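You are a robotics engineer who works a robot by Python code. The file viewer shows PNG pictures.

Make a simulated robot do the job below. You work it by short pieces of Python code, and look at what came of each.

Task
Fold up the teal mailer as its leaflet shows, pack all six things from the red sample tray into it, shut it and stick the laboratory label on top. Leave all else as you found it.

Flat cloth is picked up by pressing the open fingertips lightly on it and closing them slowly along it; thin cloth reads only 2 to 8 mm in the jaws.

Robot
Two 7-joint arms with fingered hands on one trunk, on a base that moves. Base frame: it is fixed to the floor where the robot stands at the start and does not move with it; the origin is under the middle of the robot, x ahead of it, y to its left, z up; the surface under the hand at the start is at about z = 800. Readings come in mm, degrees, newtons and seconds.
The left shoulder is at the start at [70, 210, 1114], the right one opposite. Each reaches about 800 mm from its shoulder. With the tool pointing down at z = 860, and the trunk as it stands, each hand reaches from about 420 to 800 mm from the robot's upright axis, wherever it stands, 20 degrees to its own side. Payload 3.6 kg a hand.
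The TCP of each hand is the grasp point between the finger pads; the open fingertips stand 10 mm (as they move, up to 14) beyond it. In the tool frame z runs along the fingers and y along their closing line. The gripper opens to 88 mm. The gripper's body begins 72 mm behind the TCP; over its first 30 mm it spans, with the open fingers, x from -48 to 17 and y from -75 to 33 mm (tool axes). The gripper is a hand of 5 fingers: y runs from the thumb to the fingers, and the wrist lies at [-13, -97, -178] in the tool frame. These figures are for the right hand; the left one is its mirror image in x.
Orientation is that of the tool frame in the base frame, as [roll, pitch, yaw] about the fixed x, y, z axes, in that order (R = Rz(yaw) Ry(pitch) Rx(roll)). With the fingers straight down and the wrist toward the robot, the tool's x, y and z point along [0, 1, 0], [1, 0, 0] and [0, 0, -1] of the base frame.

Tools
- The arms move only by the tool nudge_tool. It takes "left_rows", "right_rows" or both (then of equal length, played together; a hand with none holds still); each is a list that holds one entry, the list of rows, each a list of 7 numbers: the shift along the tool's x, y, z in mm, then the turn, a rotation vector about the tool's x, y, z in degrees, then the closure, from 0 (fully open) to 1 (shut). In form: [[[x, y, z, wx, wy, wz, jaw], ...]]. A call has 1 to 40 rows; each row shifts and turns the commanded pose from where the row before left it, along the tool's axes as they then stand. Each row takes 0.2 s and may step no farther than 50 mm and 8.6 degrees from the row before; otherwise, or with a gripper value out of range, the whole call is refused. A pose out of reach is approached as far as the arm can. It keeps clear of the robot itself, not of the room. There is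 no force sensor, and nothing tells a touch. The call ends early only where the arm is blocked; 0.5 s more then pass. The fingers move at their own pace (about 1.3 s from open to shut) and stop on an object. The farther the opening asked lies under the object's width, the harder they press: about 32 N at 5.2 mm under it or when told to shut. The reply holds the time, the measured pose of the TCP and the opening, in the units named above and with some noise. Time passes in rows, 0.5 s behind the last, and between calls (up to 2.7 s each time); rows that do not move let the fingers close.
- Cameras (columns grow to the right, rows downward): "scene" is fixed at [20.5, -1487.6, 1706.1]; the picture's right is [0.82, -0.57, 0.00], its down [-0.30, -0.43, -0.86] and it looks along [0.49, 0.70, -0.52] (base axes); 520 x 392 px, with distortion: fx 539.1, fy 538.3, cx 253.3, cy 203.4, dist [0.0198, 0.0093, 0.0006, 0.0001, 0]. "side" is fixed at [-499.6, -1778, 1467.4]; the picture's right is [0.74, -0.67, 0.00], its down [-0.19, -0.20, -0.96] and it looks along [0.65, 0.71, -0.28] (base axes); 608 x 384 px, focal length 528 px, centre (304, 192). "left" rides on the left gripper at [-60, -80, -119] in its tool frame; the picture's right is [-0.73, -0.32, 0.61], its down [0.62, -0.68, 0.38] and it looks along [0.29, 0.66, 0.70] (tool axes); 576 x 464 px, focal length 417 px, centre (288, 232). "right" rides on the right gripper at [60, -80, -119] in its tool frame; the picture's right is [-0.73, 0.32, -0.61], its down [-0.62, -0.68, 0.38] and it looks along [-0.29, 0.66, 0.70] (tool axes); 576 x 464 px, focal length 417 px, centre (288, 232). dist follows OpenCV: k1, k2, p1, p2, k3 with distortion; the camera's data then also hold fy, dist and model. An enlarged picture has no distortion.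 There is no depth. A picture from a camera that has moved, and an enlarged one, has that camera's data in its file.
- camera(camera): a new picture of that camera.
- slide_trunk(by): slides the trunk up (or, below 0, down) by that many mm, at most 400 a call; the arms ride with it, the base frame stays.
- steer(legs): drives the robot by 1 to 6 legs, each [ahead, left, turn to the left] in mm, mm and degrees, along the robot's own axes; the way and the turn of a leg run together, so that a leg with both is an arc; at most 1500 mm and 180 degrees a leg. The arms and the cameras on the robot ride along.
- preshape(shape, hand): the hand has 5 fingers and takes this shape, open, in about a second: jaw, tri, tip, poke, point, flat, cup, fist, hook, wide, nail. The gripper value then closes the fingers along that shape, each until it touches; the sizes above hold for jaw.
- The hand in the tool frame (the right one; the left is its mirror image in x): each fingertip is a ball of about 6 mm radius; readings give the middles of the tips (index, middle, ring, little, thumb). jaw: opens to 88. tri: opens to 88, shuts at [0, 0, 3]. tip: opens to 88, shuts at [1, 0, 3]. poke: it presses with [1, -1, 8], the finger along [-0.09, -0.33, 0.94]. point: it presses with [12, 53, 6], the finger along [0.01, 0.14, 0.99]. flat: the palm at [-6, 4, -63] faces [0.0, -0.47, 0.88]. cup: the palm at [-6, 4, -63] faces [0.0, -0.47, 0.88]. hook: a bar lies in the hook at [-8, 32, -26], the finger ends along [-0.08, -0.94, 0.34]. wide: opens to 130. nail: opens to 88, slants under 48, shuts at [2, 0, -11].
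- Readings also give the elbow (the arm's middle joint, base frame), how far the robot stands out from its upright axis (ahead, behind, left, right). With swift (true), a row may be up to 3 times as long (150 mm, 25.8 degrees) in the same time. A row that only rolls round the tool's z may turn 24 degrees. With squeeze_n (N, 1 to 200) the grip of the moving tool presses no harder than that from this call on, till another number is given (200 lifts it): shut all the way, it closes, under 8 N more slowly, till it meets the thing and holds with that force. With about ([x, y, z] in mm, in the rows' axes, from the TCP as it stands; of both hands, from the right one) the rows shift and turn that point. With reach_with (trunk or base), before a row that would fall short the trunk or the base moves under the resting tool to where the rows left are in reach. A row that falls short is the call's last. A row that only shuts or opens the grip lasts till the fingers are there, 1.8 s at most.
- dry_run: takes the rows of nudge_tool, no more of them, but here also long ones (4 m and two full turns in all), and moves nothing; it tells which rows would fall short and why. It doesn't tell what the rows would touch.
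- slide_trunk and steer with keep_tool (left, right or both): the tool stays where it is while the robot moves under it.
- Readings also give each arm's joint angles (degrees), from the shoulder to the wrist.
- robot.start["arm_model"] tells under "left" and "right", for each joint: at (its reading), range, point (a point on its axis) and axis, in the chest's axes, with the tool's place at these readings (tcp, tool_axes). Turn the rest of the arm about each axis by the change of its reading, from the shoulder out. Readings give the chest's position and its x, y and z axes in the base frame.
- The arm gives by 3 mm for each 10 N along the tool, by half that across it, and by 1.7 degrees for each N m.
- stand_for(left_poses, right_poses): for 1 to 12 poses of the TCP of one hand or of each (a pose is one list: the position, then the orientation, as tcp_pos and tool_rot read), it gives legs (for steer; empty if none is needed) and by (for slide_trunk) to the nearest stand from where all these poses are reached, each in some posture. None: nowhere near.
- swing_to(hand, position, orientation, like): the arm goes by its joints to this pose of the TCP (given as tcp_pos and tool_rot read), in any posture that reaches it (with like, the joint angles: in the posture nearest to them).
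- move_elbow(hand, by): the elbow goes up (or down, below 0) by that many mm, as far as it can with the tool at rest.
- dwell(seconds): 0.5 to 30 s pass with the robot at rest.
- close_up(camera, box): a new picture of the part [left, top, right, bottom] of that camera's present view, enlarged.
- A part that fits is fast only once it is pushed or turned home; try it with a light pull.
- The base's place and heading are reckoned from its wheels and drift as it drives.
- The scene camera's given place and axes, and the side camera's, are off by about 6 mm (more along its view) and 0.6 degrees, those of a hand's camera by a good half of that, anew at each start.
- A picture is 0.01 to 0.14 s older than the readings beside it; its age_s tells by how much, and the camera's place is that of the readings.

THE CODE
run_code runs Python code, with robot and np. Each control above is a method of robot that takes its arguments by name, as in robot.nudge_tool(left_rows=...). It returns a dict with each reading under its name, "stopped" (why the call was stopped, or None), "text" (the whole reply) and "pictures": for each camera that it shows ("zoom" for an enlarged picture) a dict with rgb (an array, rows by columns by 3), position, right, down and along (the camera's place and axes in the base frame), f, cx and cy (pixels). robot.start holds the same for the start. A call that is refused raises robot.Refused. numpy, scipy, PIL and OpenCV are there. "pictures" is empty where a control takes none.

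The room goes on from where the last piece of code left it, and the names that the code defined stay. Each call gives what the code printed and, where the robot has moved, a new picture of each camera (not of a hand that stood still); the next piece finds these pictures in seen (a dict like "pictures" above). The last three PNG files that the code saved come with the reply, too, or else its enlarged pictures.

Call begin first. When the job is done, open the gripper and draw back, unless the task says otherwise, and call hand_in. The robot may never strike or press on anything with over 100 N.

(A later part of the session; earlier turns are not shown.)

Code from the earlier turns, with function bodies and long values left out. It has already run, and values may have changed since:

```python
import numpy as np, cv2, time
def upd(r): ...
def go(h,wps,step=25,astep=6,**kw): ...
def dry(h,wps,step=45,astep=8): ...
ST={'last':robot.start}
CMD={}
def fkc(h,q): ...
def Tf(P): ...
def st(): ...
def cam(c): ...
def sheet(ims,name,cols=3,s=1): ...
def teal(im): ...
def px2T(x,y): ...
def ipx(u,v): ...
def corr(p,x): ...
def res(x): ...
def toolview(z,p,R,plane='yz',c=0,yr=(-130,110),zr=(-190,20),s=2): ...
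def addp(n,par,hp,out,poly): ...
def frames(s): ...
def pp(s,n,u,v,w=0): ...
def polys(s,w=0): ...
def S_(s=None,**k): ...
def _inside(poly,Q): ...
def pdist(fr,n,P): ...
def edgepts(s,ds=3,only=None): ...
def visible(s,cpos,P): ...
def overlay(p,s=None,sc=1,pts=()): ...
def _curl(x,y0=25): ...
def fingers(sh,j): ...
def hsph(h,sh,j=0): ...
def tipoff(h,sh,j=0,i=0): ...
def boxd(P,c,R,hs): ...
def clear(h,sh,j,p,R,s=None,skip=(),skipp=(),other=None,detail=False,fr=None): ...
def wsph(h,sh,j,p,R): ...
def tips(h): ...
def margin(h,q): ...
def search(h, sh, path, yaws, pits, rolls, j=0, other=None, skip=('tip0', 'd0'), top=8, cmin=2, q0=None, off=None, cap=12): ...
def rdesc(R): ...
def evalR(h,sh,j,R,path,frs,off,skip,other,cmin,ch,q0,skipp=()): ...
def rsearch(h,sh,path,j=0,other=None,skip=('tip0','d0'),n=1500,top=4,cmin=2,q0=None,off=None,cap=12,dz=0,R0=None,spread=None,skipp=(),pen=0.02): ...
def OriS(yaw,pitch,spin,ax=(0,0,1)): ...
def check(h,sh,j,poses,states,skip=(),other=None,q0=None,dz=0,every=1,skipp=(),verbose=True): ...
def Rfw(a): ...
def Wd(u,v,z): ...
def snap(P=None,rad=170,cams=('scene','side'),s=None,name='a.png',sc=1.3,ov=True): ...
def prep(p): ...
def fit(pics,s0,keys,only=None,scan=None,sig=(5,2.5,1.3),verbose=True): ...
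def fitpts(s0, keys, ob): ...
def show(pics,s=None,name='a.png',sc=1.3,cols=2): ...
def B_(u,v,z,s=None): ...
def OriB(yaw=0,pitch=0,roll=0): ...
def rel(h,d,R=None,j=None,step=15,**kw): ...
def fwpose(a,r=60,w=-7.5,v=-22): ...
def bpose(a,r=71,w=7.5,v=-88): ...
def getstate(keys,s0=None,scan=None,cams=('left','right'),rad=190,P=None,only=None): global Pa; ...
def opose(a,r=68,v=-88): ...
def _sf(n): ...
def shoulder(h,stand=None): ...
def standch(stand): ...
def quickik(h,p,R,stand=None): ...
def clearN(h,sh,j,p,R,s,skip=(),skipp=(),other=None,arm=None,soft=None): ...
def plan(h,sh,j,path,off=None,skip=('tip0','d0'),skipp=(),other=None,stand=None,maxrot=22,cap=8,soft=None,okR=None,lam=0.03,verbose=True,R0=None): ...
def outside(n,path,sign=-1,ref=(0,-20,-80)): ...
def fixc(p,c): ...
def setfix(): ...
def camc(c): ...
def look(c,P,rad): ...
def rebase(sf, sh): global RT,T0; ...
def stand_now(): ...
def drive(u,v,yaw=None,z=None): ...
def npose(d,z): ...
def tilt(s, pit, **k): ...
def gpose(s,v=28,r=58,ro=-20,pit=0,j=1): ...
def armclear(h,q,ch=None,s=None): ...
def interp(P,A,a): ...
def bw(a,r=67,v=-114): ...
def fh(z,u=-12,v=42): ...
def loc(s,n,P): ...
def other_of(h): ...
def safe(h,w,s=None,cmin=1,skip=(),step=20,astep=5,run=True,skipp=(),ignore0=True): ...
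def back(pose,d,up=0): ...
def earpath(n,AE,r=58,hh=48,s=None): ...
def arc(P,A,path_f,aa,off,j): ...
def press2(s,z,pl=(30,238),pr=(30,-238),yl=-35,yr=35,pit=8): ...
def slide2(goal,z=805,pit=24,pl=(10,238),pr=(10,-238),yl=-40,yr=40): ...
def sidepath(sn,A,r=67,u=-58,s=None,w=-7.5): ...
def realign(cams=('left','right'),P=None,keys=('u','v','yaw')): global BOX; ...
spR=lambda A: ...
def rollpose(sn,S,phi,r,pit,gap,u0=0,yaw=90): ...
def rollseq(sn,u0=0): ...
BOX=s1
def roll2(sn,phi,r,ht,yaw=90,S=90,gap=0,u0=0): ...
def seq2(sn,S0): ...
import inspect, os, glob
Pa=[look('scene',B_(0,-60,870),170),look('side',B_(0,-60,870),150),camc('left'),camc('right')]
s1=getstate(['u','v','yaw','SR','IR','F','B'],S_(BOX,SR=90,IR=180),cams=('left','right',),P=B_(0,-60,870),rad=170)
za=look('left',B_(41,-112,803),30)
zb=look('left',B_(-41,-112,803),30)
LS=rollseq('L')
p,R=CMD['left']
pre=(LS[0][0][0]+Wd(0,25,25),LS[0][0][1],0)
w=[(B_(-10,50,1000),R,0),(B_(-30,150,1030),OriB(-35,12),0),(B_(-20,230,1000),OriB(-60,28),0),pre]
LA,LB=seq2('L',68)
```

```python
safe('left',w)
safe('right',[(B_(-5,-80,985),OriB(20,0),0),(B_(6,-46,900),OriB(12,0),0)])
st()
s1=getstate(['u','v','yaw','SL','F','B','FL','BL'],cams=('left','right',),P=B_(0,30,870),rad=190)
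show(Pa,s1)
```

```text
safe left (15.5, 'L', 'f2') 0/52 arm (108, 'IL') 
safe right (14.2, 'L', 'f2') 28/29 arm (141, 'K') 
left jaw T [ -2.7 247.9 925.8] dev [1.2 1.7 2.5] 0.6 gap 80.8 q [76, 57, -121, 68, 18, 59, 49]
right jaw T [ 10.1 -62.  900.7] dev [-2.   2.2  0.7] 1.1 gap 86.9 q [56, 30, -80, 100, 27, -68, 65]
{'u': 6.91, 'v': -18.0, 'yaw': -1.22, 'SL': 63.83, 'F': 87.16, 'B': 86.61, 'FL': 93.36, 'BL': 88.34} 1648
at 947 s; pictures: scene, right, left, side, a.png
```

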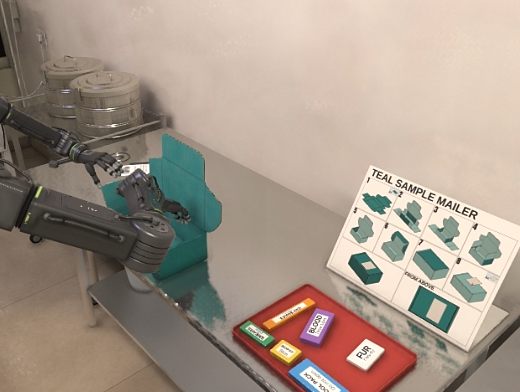

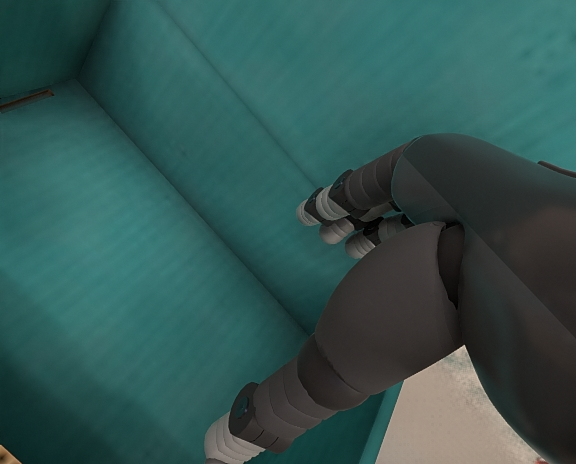

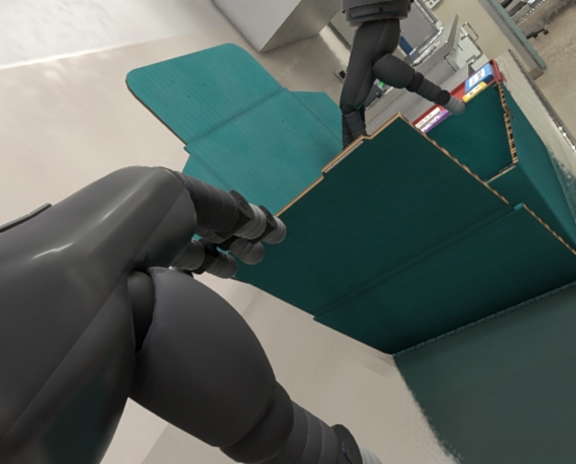

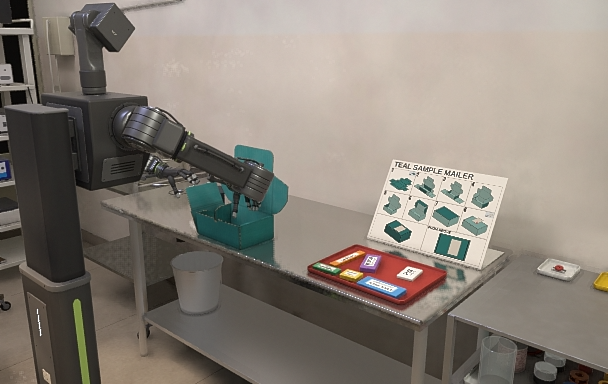

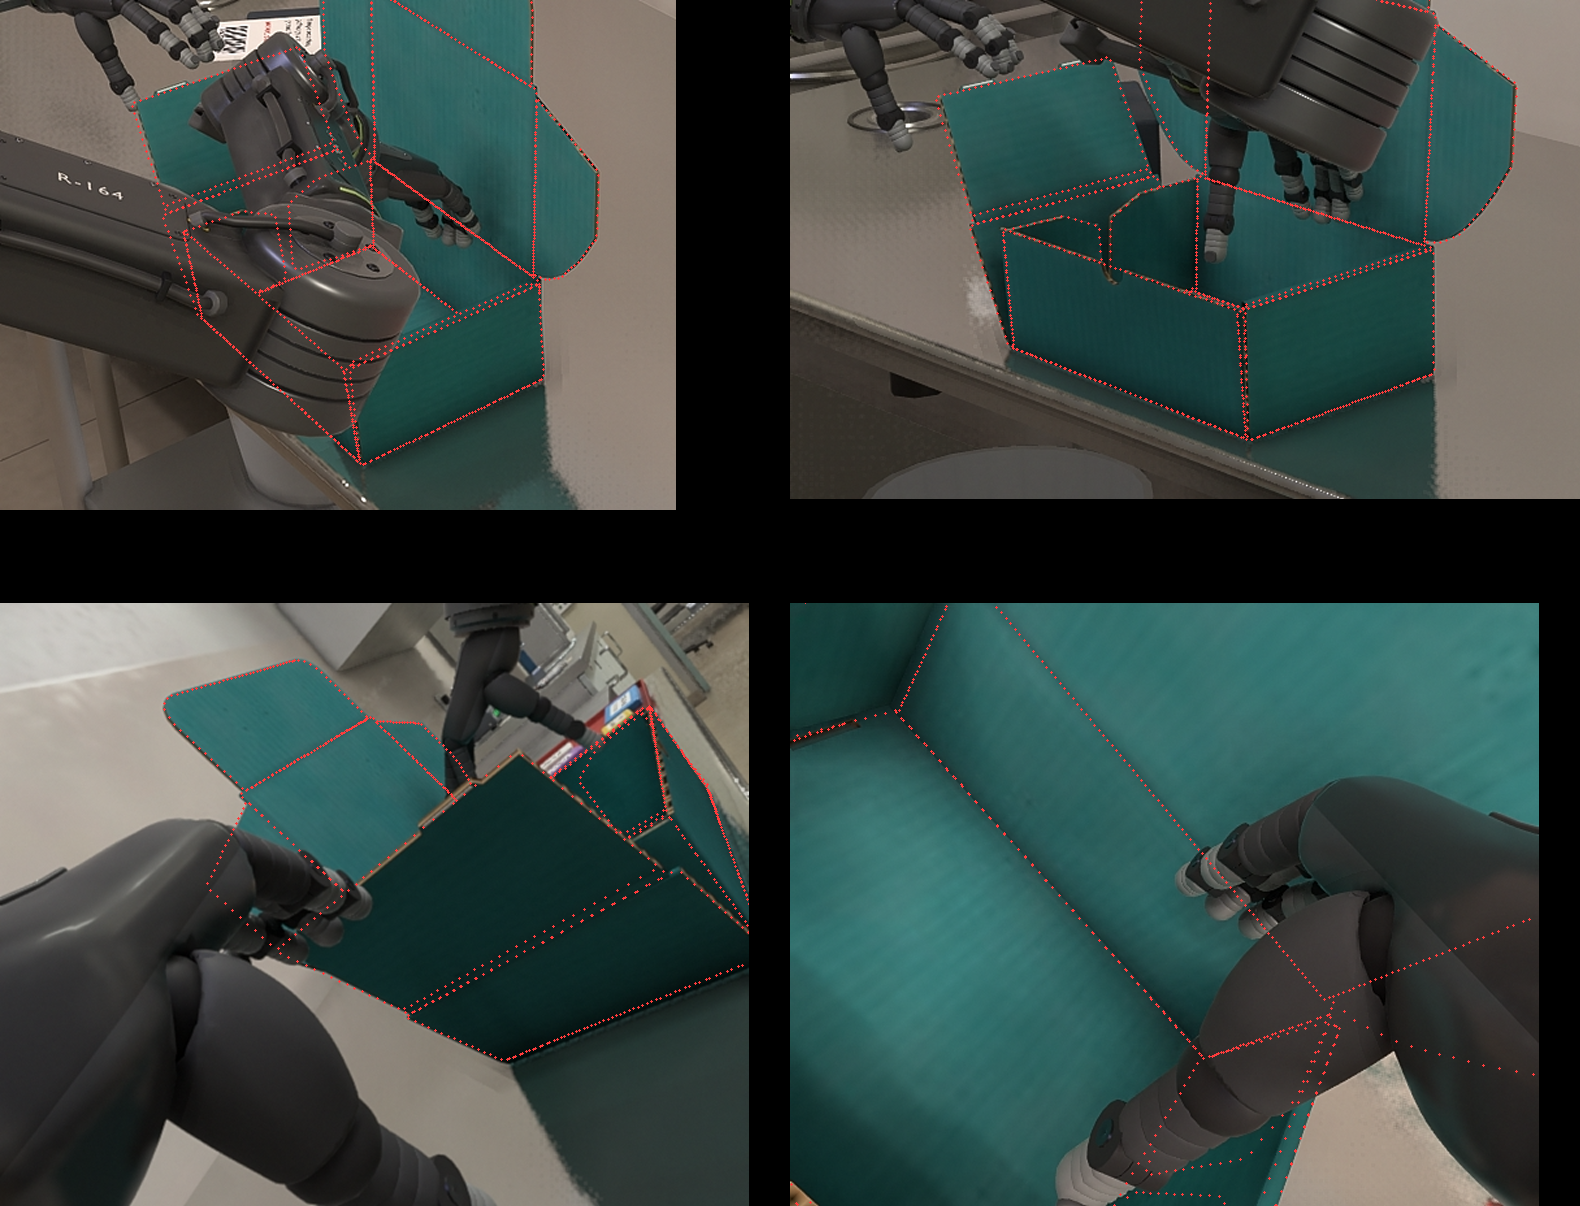

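```python
BOX.update(s1)
safe('right',[(B_(9,-47,822),OriB(12,0),0)],step=12)
go('right',[(B_(10,-47,803.5),OriB(12,0),0)],4);st()
def preseq(sn):
    S0=BOX['S'+sn];out=[rollpose(sn,S,0,60,38,200,0,yaw=70) for S in np.linspace(S0-7,90,7)]
    out+=[rollpose(sn,90,phi,60,38,200,0,yaw=np.interp(phi,[0,60],[70,82])) for phi in range(10,61,10)]
    return out
LS=preseq('L');LA,LB=seq2('L',80)
seq=LS+[LA[-1]]+LB
oth=other_of('left')
for (p,R,j),s in seq:
    print(round(s['SL']),s['IL'],np.round(Tf(p),0),round(j,2),clear('left','jaw',round(j,1),p,R,s,other=oth,detail=True,skip=('tip0','tip1','tip2','tip4'))[:2])
print(dry('left',[x[0] for x in seq]))
```

```text
safe right (6.8, 'B', 'f2') 9/10 arm (76, 'F') 
left jaw T [ -4.7 247.7 927.5] dev [-0.8  1.6  4.2] 0.6 gap 80.8 q [76, 56, -121, 68, 18, 59, 49]
right jaw T [ 15.3 -62.3 811.4] dev [-0.6  2.9  7.9] 1.9 gap 86.2 q [48, 25, -83, 86, 17, -55, 67]
57 0 [ -2. 226. 895.] 0.0 [(-1.4, 'IL', 'f1'), (58.2, 'TL', 'd0')]
62 0 [ -2. 214. 903.] 0.0 [(0.2, 'IL', 'f1'), (58.1, 'TL', 'd0')]
68 0 [ -2. 202. 909.] 0.0 [(1.8, 'IL', 'f1'), (55.7, 'DL', 'tip3')]
73 0 [ -3. 188. 915.] 0.0 [(2.3, 'IL', 'd0'), (51.8, 'DL', 'tip3')]
79 0 [ -3. 174. 919.] 0.0 [(2.8, 'IL', 'd0'), (50.8, 'DL', 'tip3')]
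84 0 [ -3. 160. 922.] 0.0 [(3.2, 'IL', 'd0'), (51.1, 'DL', 'tip3')]
90 0 [ -4. 146. 923.] 0.0 [(3.6, 'IL', 'd0'), (51.2, 'DL', 'tip3')]
90 10 [ -2. 135. 924.] 0.0 [(4.6, 'IL', 'd0'), (50.4, 'DL', 'tip3')]
90 20 [ -1. 124. 922.] 0.0 [(5.4, 'IL', 'd0'), (49.5, 'DL', 'tip3')]
90 30 [ -0. 114. 918.] 0.0 [(5.9, 'IL', 'd0'), (46.6, 'TL', 'd4')]
90 40 [  1. 104. 913.] 0.0 [(6.2, 'IL', 'd0'), (36.6, 'TL', 'd4')]
90 50 [  2.  95. 906.] 0.0 [(6.2, 'IL', 'd0'), (28.1, 'SL', 'd4')]
90 60 [  3.  88. 898.] 0.0 [(5.9, 'IL', 'd0'), (20.9, 'SL', 'd4')]
90 72 [ 13.  75. 892.] 0.18 [(3.3, 'SL', 'd4'), (4.9, 'IL', 'd0')]
90 80 [ 12.  73. 887.] 0.2 [(3.1, 'SL', 'd4'), (5.1, 'IL', 'd0')]
90 90 [ 11.  72. 880.] 0.22 [(3.3, 'SL', 'd4'), (5.4, 'IL', 'd0')]
90 100 [  9.  71. 874.] 0.25 [(0.4, 'SL', 'd4'), (3.5, 'TL', 'f4')]
90 110 [  9.  72. 868.] 0.3 [(1.3, 'SL', 'd4'), (2.6, 'TL', 'f4')]
90 120 [  9.  74. 861.] 0.36 [(0.2, 'SL', 'd4'), (2.2, 'TL', 'f4')]
90 130 [  9.  77. 855.] 0.44 [(3.1, 'SL', 'd4'), (3.8, 'TL', 'f4')]
90 140 [  9.  81. 850.] 0.52 [(3.2, 'SL', 'd4'), (4.2, 'TL', 'f4')]
90 150 [  9.  85. 845.] 0.61 [(3.6, 'SL', 'd4'), (6.2, 'IL', 'd1')]
90 160 [  9.  89. 841.] 0.7 [(3.9, 'SL', 'd4'), (4.8, 'IL', 'f0')]
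90 170 [  9.  93. 837.] 0.79 [(1.2, 'IL', 'd0'), (4.2, 'SL', 'd4')]
90 180 [  9.  97. 835.] 0.9 [(-0.8, 'FL', 'd0'), (1.0, 'IL', 'd0')]
every row is in reach
left fingertips at the last pose, as now bent (base frame): [[508.0, -227.0, 837.0], [522.0, -225.0, 836.0], [536.0, -225.0, 839.0], [549.0, -220.0, 855.0], [505.0, -127.0, 837.0]]
at 954 s; pictures: scene, right, side
```

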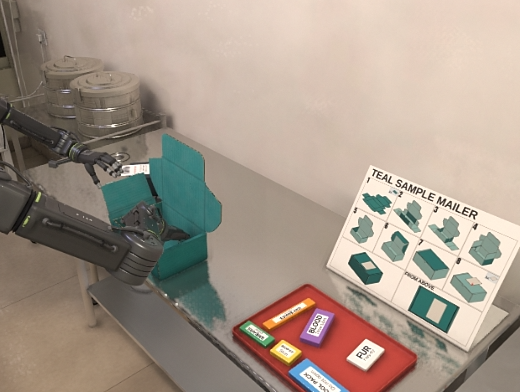

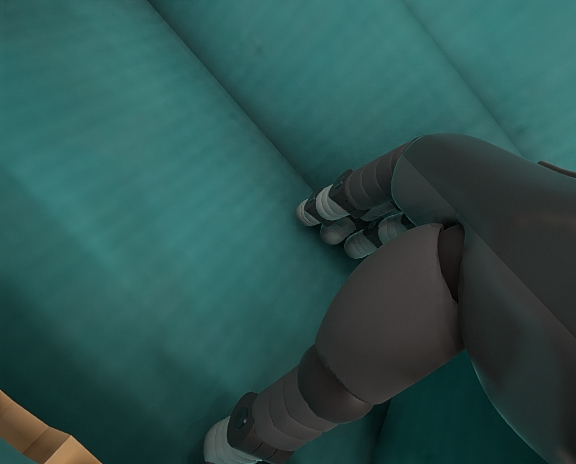

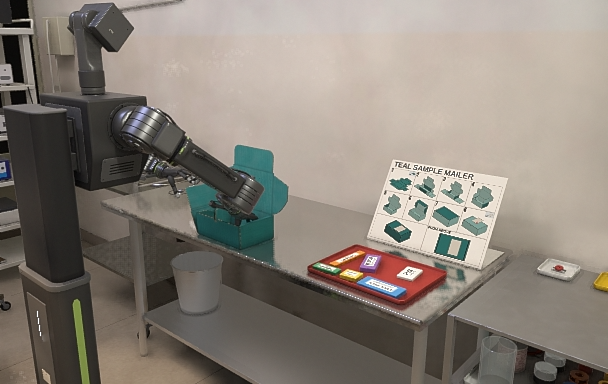

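```python
go('left',[LS[0][0]],10,4,squeeze_n=25)
go('left',[x[0] for x in LS[1:11]],6,3);st()
s1=getstate(['u','v','yaw','SL','IL','F','B'],S_(BOX,SL=90,IL=40),scan={'IL':range(10,70,2)},cams=('left','right',),P=B_(0,30,870),rad=190)
show(Pa,s1)
```

```text
left jaw T [  2.  104.1 917.7] dev [1.  0.3 4.6] 0.9 gap 80.9 q [76, 43, -119, 73, 19, 48, 48]
right jaw T [ 15.6 -62.3 811.9] dev [-0.3  2.9  8.4] 2.3 gap 77.7 q [49, 25, -83, 86, 17, -55, 67]
{'u': 7.67, 'v': -16.67, 'yaw': -1.08, 'SL': 89.08, 'IL': 40.28, 'F': 87.81, 'B': 86.62} 1363
at 964 s; pictures: scene, left, side, a.png
```

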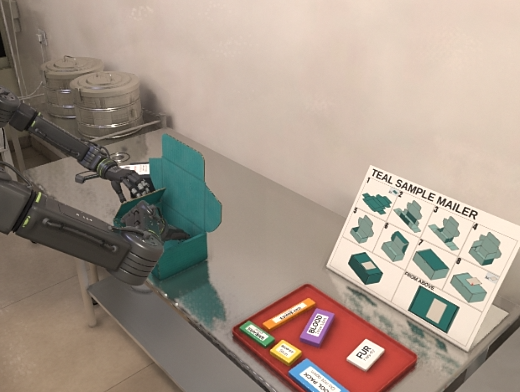

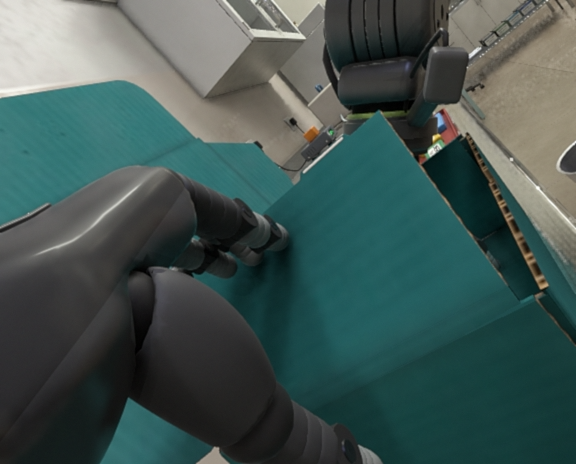

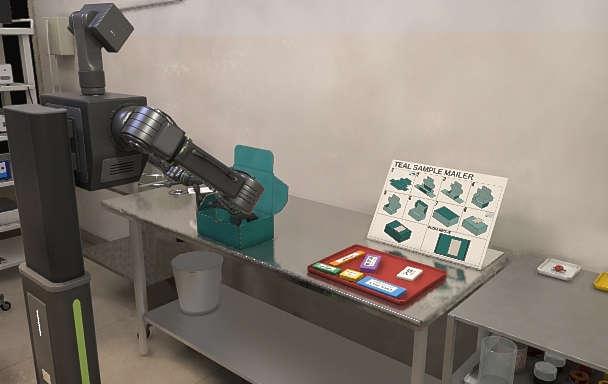

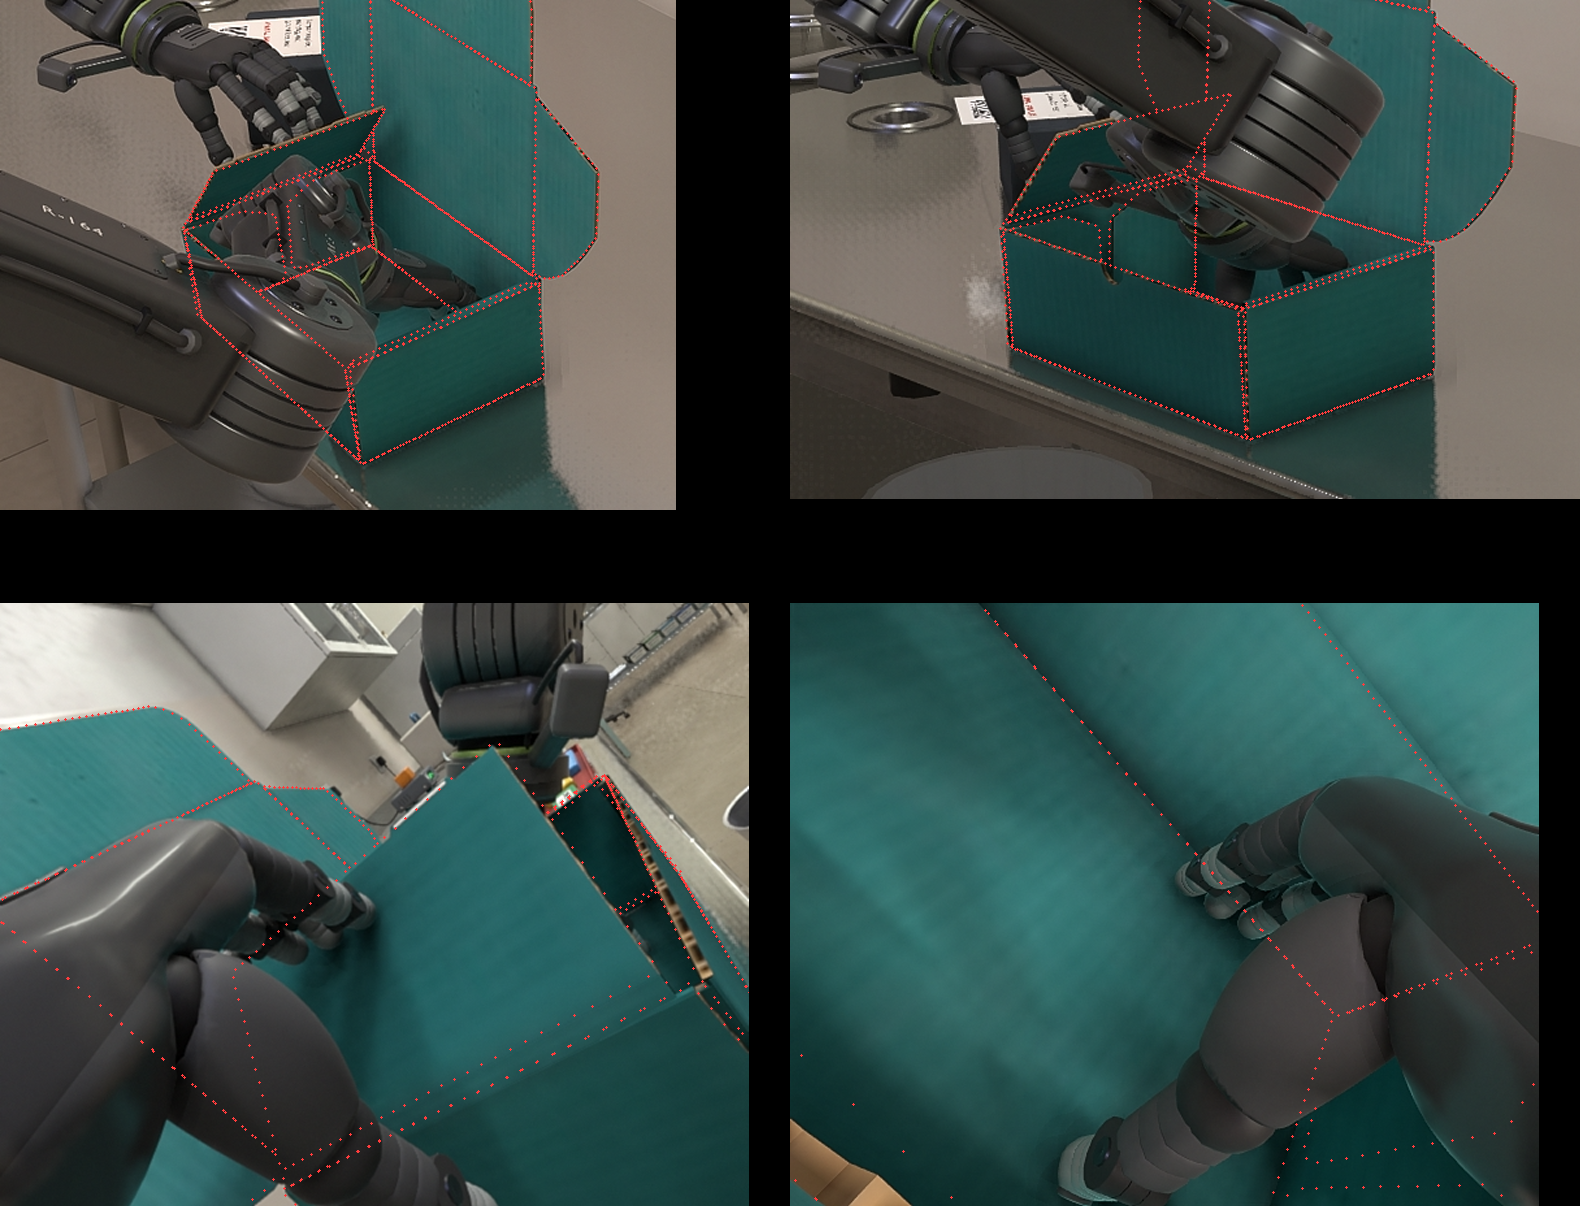

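```python
BOX.update(s1)
LA,LB=seq2('L',80)
off=Wd(-1,3,-2)
w=[x[0] for x in LS[11:]]+[(x[0][0]+off,x[0][1],x[0][2]) for x in [LA[-1]]+LB[:4]]
go('left',w[:3],5,3);st();print(np.round([Tf(t)-[BOX['u'],BOX['v'],0] for t in tips('left')],1)[[0,1,4]])
go('left',w[3:],5,3);st();print(np.round([Tf(t)-[BOX['u'],BOX['v'],0] for t in tips('left')],1)[[0,1,4]])
s1=getstate(['u','v','yaw','SL','IL','F','B'],S_(BOX,SL=90,IL=110),scan={'IL':range(80,130,2)},cams=('left','right',),P=B_(0,30,870),rad=190)
show(Pa,s1)
```

```text
left jaw T [ 13.2  83.8 893.3] dev [0.2 4.4 3.7] 0.4 gap 54.7 q [73, 35, -120, 63, 17, 52, 50]
right jaw T [ 16.9 -61.9 809.8] dev [1.  3.3 6.3] 1.8 gap 77.8 q [49, 25, -83, 86, 18, -55, 67]
[[  4.7  74.7 906.9]
 [ 17.9  72.4 910.7]
 [  2.6 120.8 872.7]]
left jaw T [  9.6  78.1 870.1] dev [1.3 1.9 3.9] 0.6 gap 62.9 q [83, 28, -129, 66, -5, 42, 69]
right jaw T [ 18.  -63.2 811.5] dev [2.1 2.  8. ] 1.9 gap 78.9 q [49, 25, -83, 85, 18, -55, 67]
[[ -3.6  57.1 876.1]
 [ 10.1  57.5 876.1]
 [  2.1 132.4 859.7]]
{'u': 9.32, 'v': -20.21, 'yaw': -1.05, 'SL': 88.06, 'IL': 114.02, 'F': 87.85, 'B': 86.56} 1311
at 972 s; pictures: scene, left, side, a.png
```

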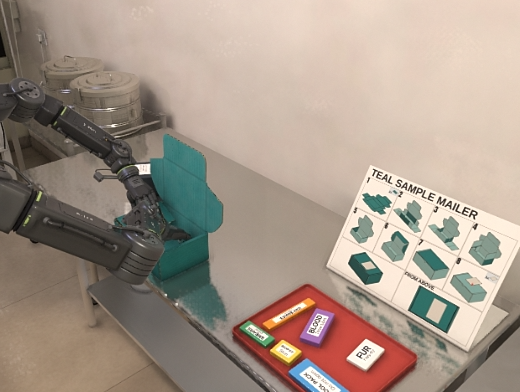

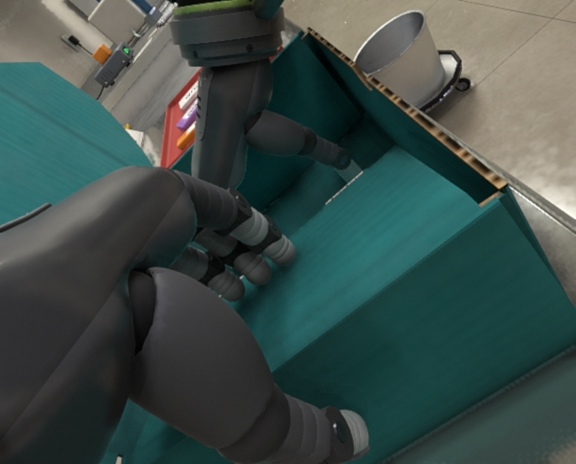

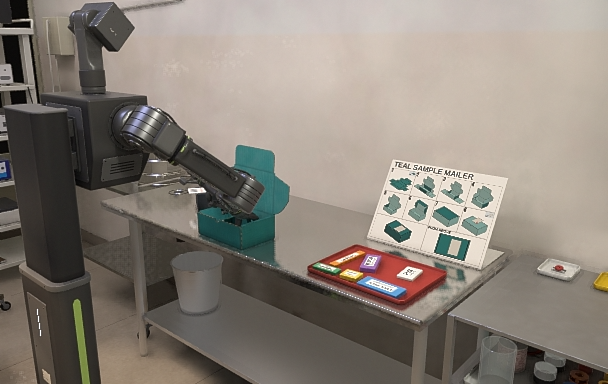

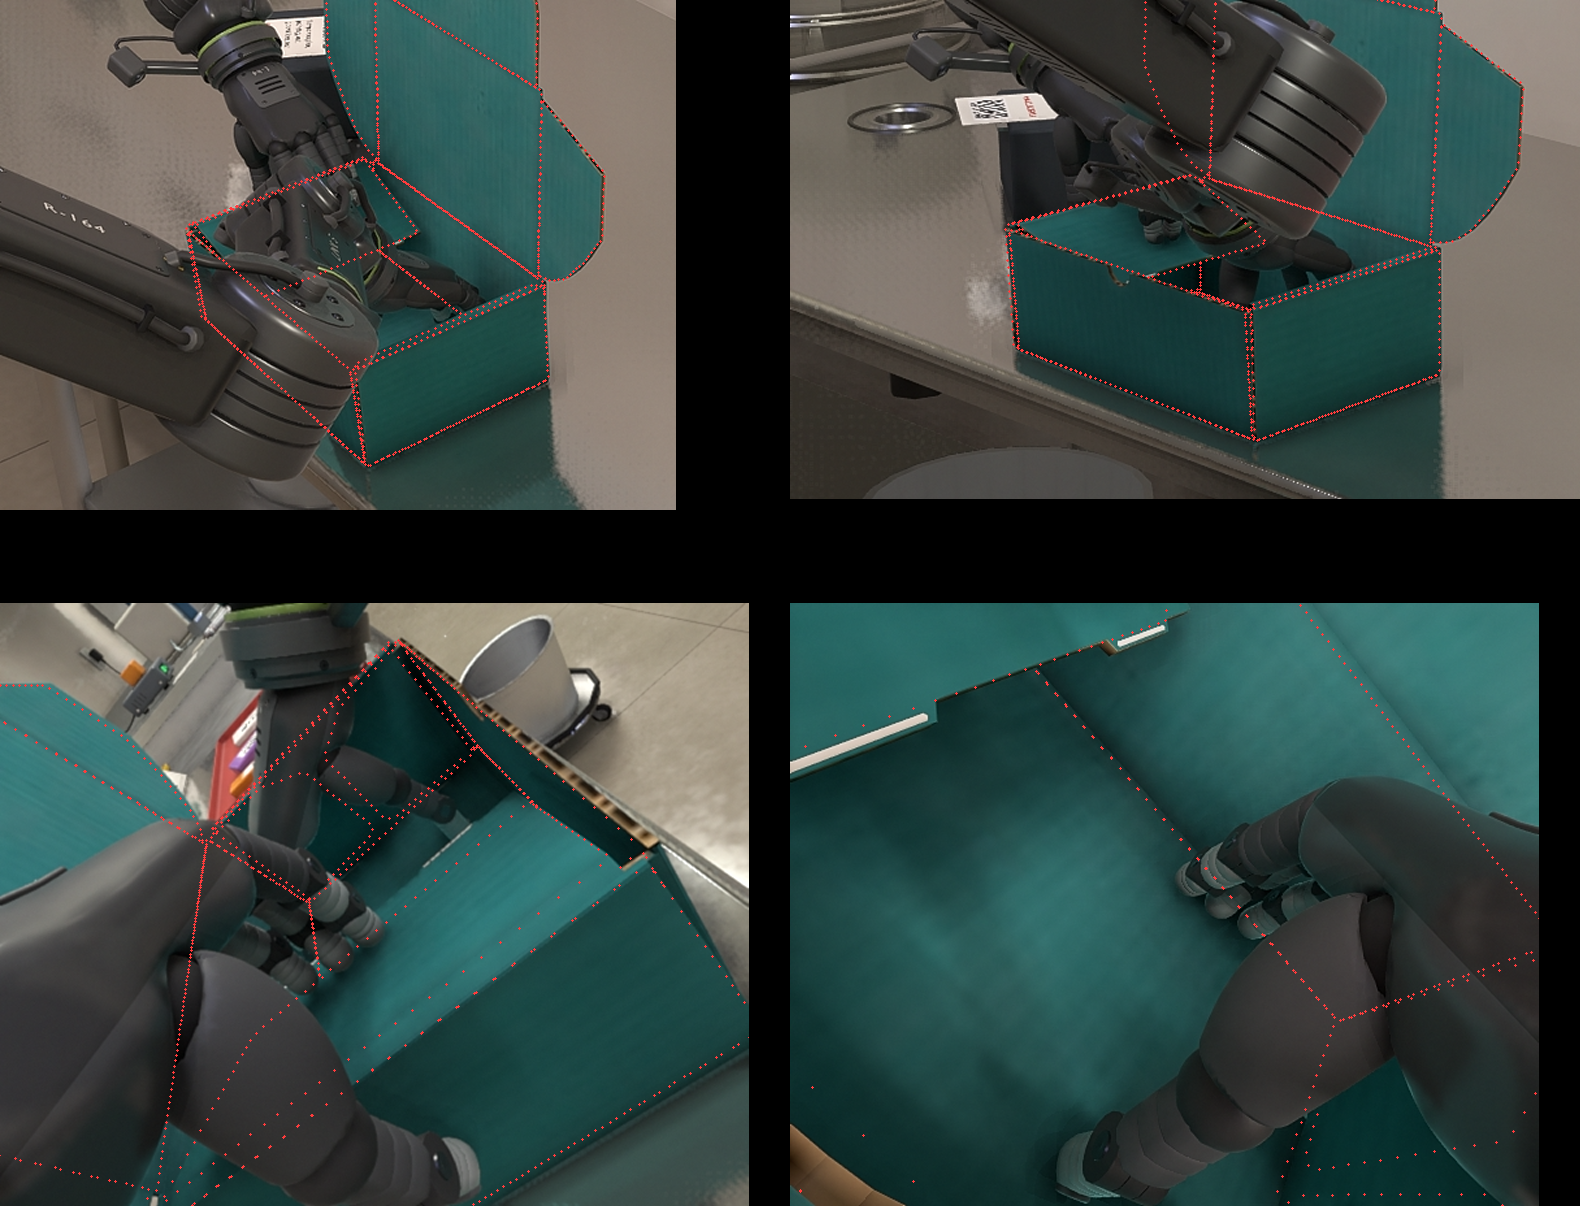

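```python
BOX.update(s1)
LA,LB=seq2('L',80)
off=Wd(-1,2,-3)
w=[(x[0][0]+off,x[0][1],x[0][2]) for x in LB]
for k in (4,5,6,7,8):
    go('left',[w[k]],4,3);print(80+10*k,round(88*(1-w[k][2])),ST['last']['left_finger_gap'],np.round([Tf(t)-[BOX['u'],BOX['v'],0] for t in tips('left')],1)[[0,4]].tolist())
st()
s1=getstate(['u','v','yaw','SL','IL','F','B'],S_(BOX,SL=90,IL=160),scan={'IL':range(140,180,2)},cams=('left','right',),P=B_(0,30,870),rad=190)
show(Pa,s1)
```

```text
120 56 55.3 [[-3.9, 60.0, 865.9], [1.5, 127.7, 855.4]]
130 50 43.0 [[-3.4, 69.9, 857.8], [2.5, 124.0, 850.9]]
140 42 41.8 [[-4.0, 71.8, 852.6], [1.9, 126.0, 847.0]]
150 34 32.7 [[-2.0, 83.7, 846.5], [3.9, 124.4, 842.5]]
160 27 25.8 [[-1.7, 92.0, 842.2], [3.6, 123.2, 840.3]]
left jaw T [ 12.6  90.1 842.6] dev [2.3 1.7 4.9] 0.5 gap 25.8 q [82, 25, -131, 63, -13, 39, 77]
right jaw T [ 17.9 -62.8 811.2] dev [2.  2.4 7.7] 2.0 gap 77.0 q [49, 25, -83, 85, 17, -55, 68]
{'u': 9.34, 'v': -20.16, 'yaw': -0.84, 'SL': 88.46, 'IL': 160.03, 'F': 87.62, 'B': 86.54} 1343
at 980 s; pictures: scene, left, side, a.png
```

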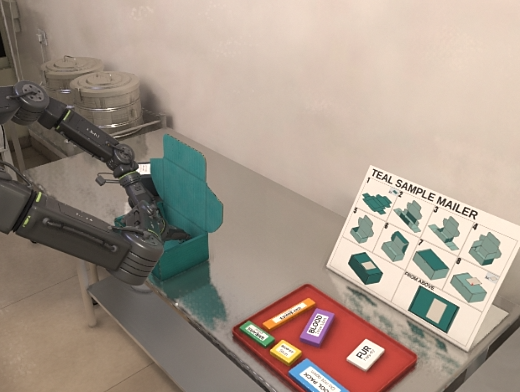

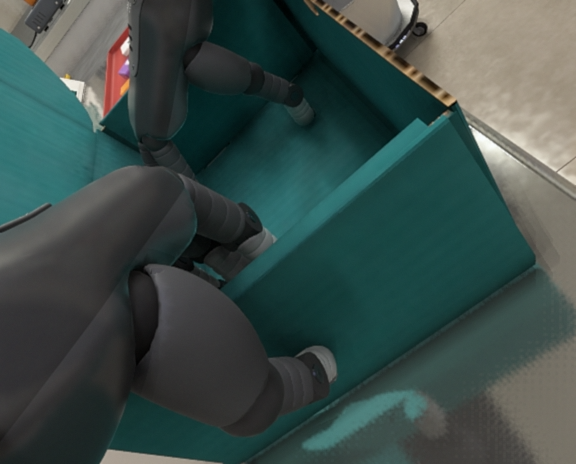

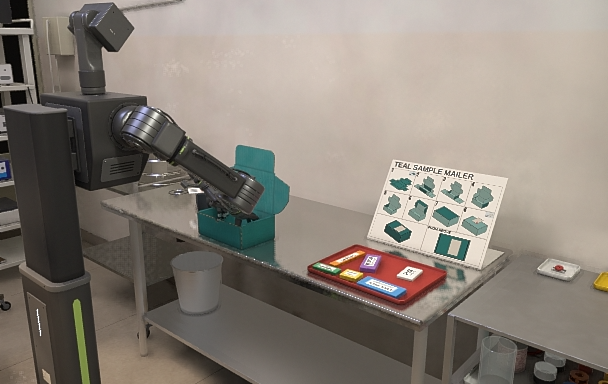

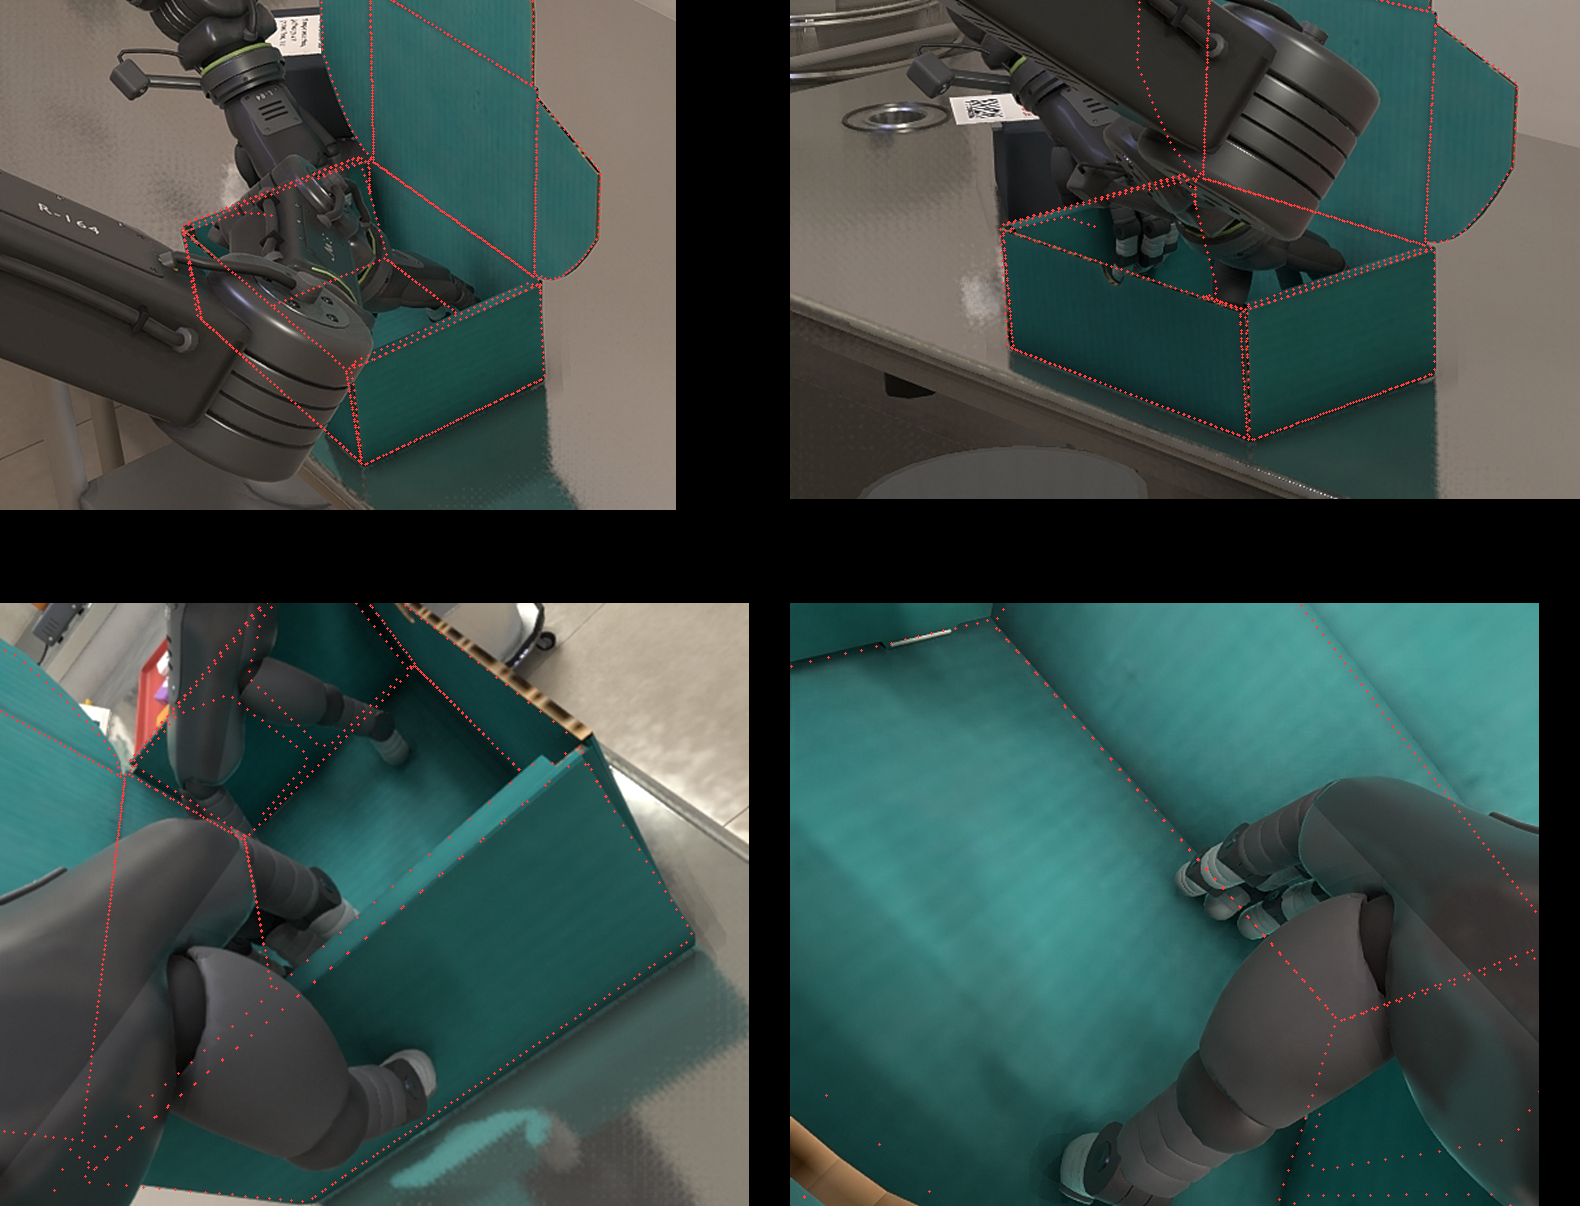

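```python
BOX.update(s1)
go('left',[(B_(0,109,822),OriB(-90,3),0.70)],4,2);st()
print(np.round([Tf(t)-[BOX['u'],BOX['v'],0] for t in tips('left')],1)[[0,1,4]])
go('left',[(B_(0,112,822.5),OriB(-90,3),1.0,0.6)],squeeze_n=200);upd(robot.dwell(seconds=1));st()
print(np.round([Tf(t)-[BOX['u'],BOX['v'],0] for t in tips('left')],1)[[0,1,4]])
z1=look('right',B_(45,105,806),45)
sheet([z1['rgb'],camc('left')['rgb']],'a.png',2)
```

```text
left jaw T [ 14.   87.7 826.3] dev [ 3.1 -1.1  4.3] 0.9 gap 26.1 q [79, 24, -127, 60, -18, 40, 79]
right jaw T [ 18.1 -63.2 811.5] dev [2.2 2.  8. ] 2.0 gap 76.9 q [49, 25, -83, 85, 18, -55, 67]
[[ -1.1  87.7 823.3]
 [ 13.5  86.4 824.9]
 [  5.1 125.7 823.1]]
left jaw T [ 11.1  91.2 825.3] dev [ 0.1 -0.6  2.8] 0.6 gap 11.8 q [79, 25, -128, 60, -18, 40, 79]
right jaw T [ 15.5 -63.  811.6] dev [-0.4  2.2  8.1] 2.1 gap 77.2 q [49, 25, -83, 86, 17, -55, 68]
[[  0.3 101.3 824.4]
 [ 11.9 100.7 824.8]
 [  1.4 116.5 825.1]]
at 987 s; pictures: scene, left, side, a.png
```

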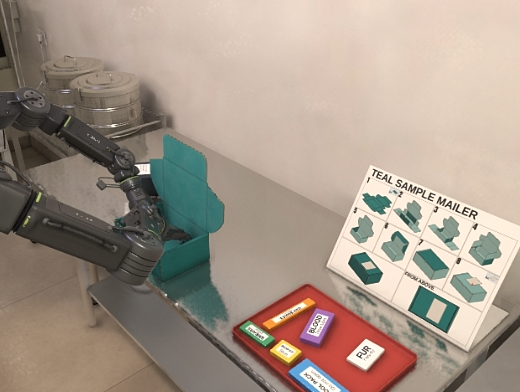

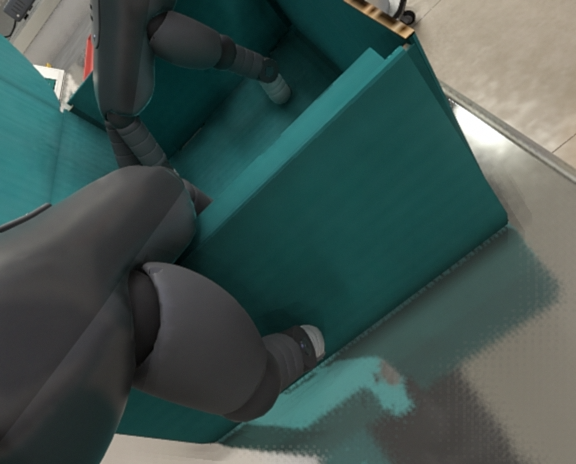

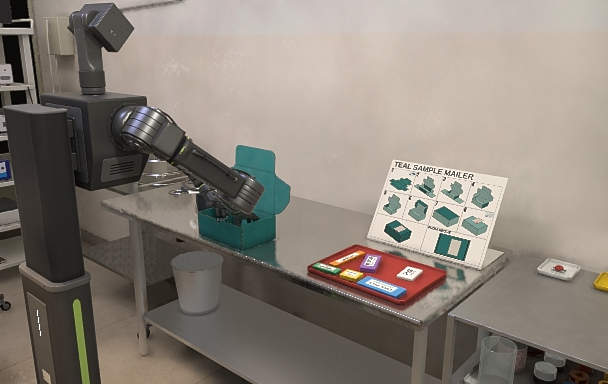

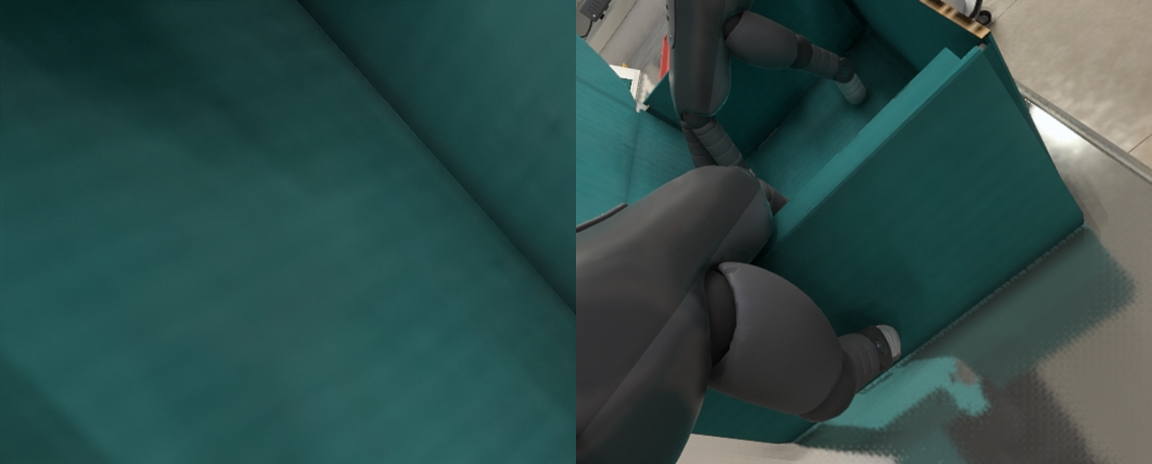

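```python
go('left',[(None,None,0.55)]);upd(robot.dwell(seconds=.5));st()
go('left',[(B_(0,112,900),OriB(-90,3),0.55),(B_(-10,150,985),OriB(-70,8),0.3),(B_(-30,210,1000),OriB(-50,8),0)],14,4)
p,R=CMD['right']
go('right',[(p+[0,0,16],R,0)],5)
go('right',[(B_(0,-30,880),OriB(35,0),0)],12,4)
s1=getstate(['u','v','yaw','SL','SR','F','B','L'],S_(BOX,SL=90,IL=180,FL=90,BL=90,FR=90,BR=90),cams=('left','right',),P=B_(0,0,870),rad=190)
BOX.update(s1)
za=look('right',B_(41,112,803),30);zb=look('right',B_(-41,112,803),30)
zc=look('left',B_(41,-112,803),30);zd=look('left',B_(-41,-112,803),30)
sheet([za['rgb'],zb['rgb'],zc['rgb'],zd['rgb']],'b.png',2)
show(Pa,s1)
```

```text
left jaw T [ 11.8  89.5 825.5] dev [ 0.8 -2.4  3. ] 0.7 gap 40.1 q [79, 25, -128, 60, -18, 40, 79]
right jaw T [ 16.2 -61.6 810.1] dev [0.3 3.6 6.6] 1.8 gap 76.7 q [49, 25, -83, 86, 18, -56, 67]
{'u': 8.04, 'v': -24.51, 'yaw': -0.09, 'SL': 88.39, 'SR': 88.05, 'F': 86.91, 'B': 85.91, 'L': -0.36} 1663
at 999 s; pictures: scene, right, left, side, b.png, a.png
```

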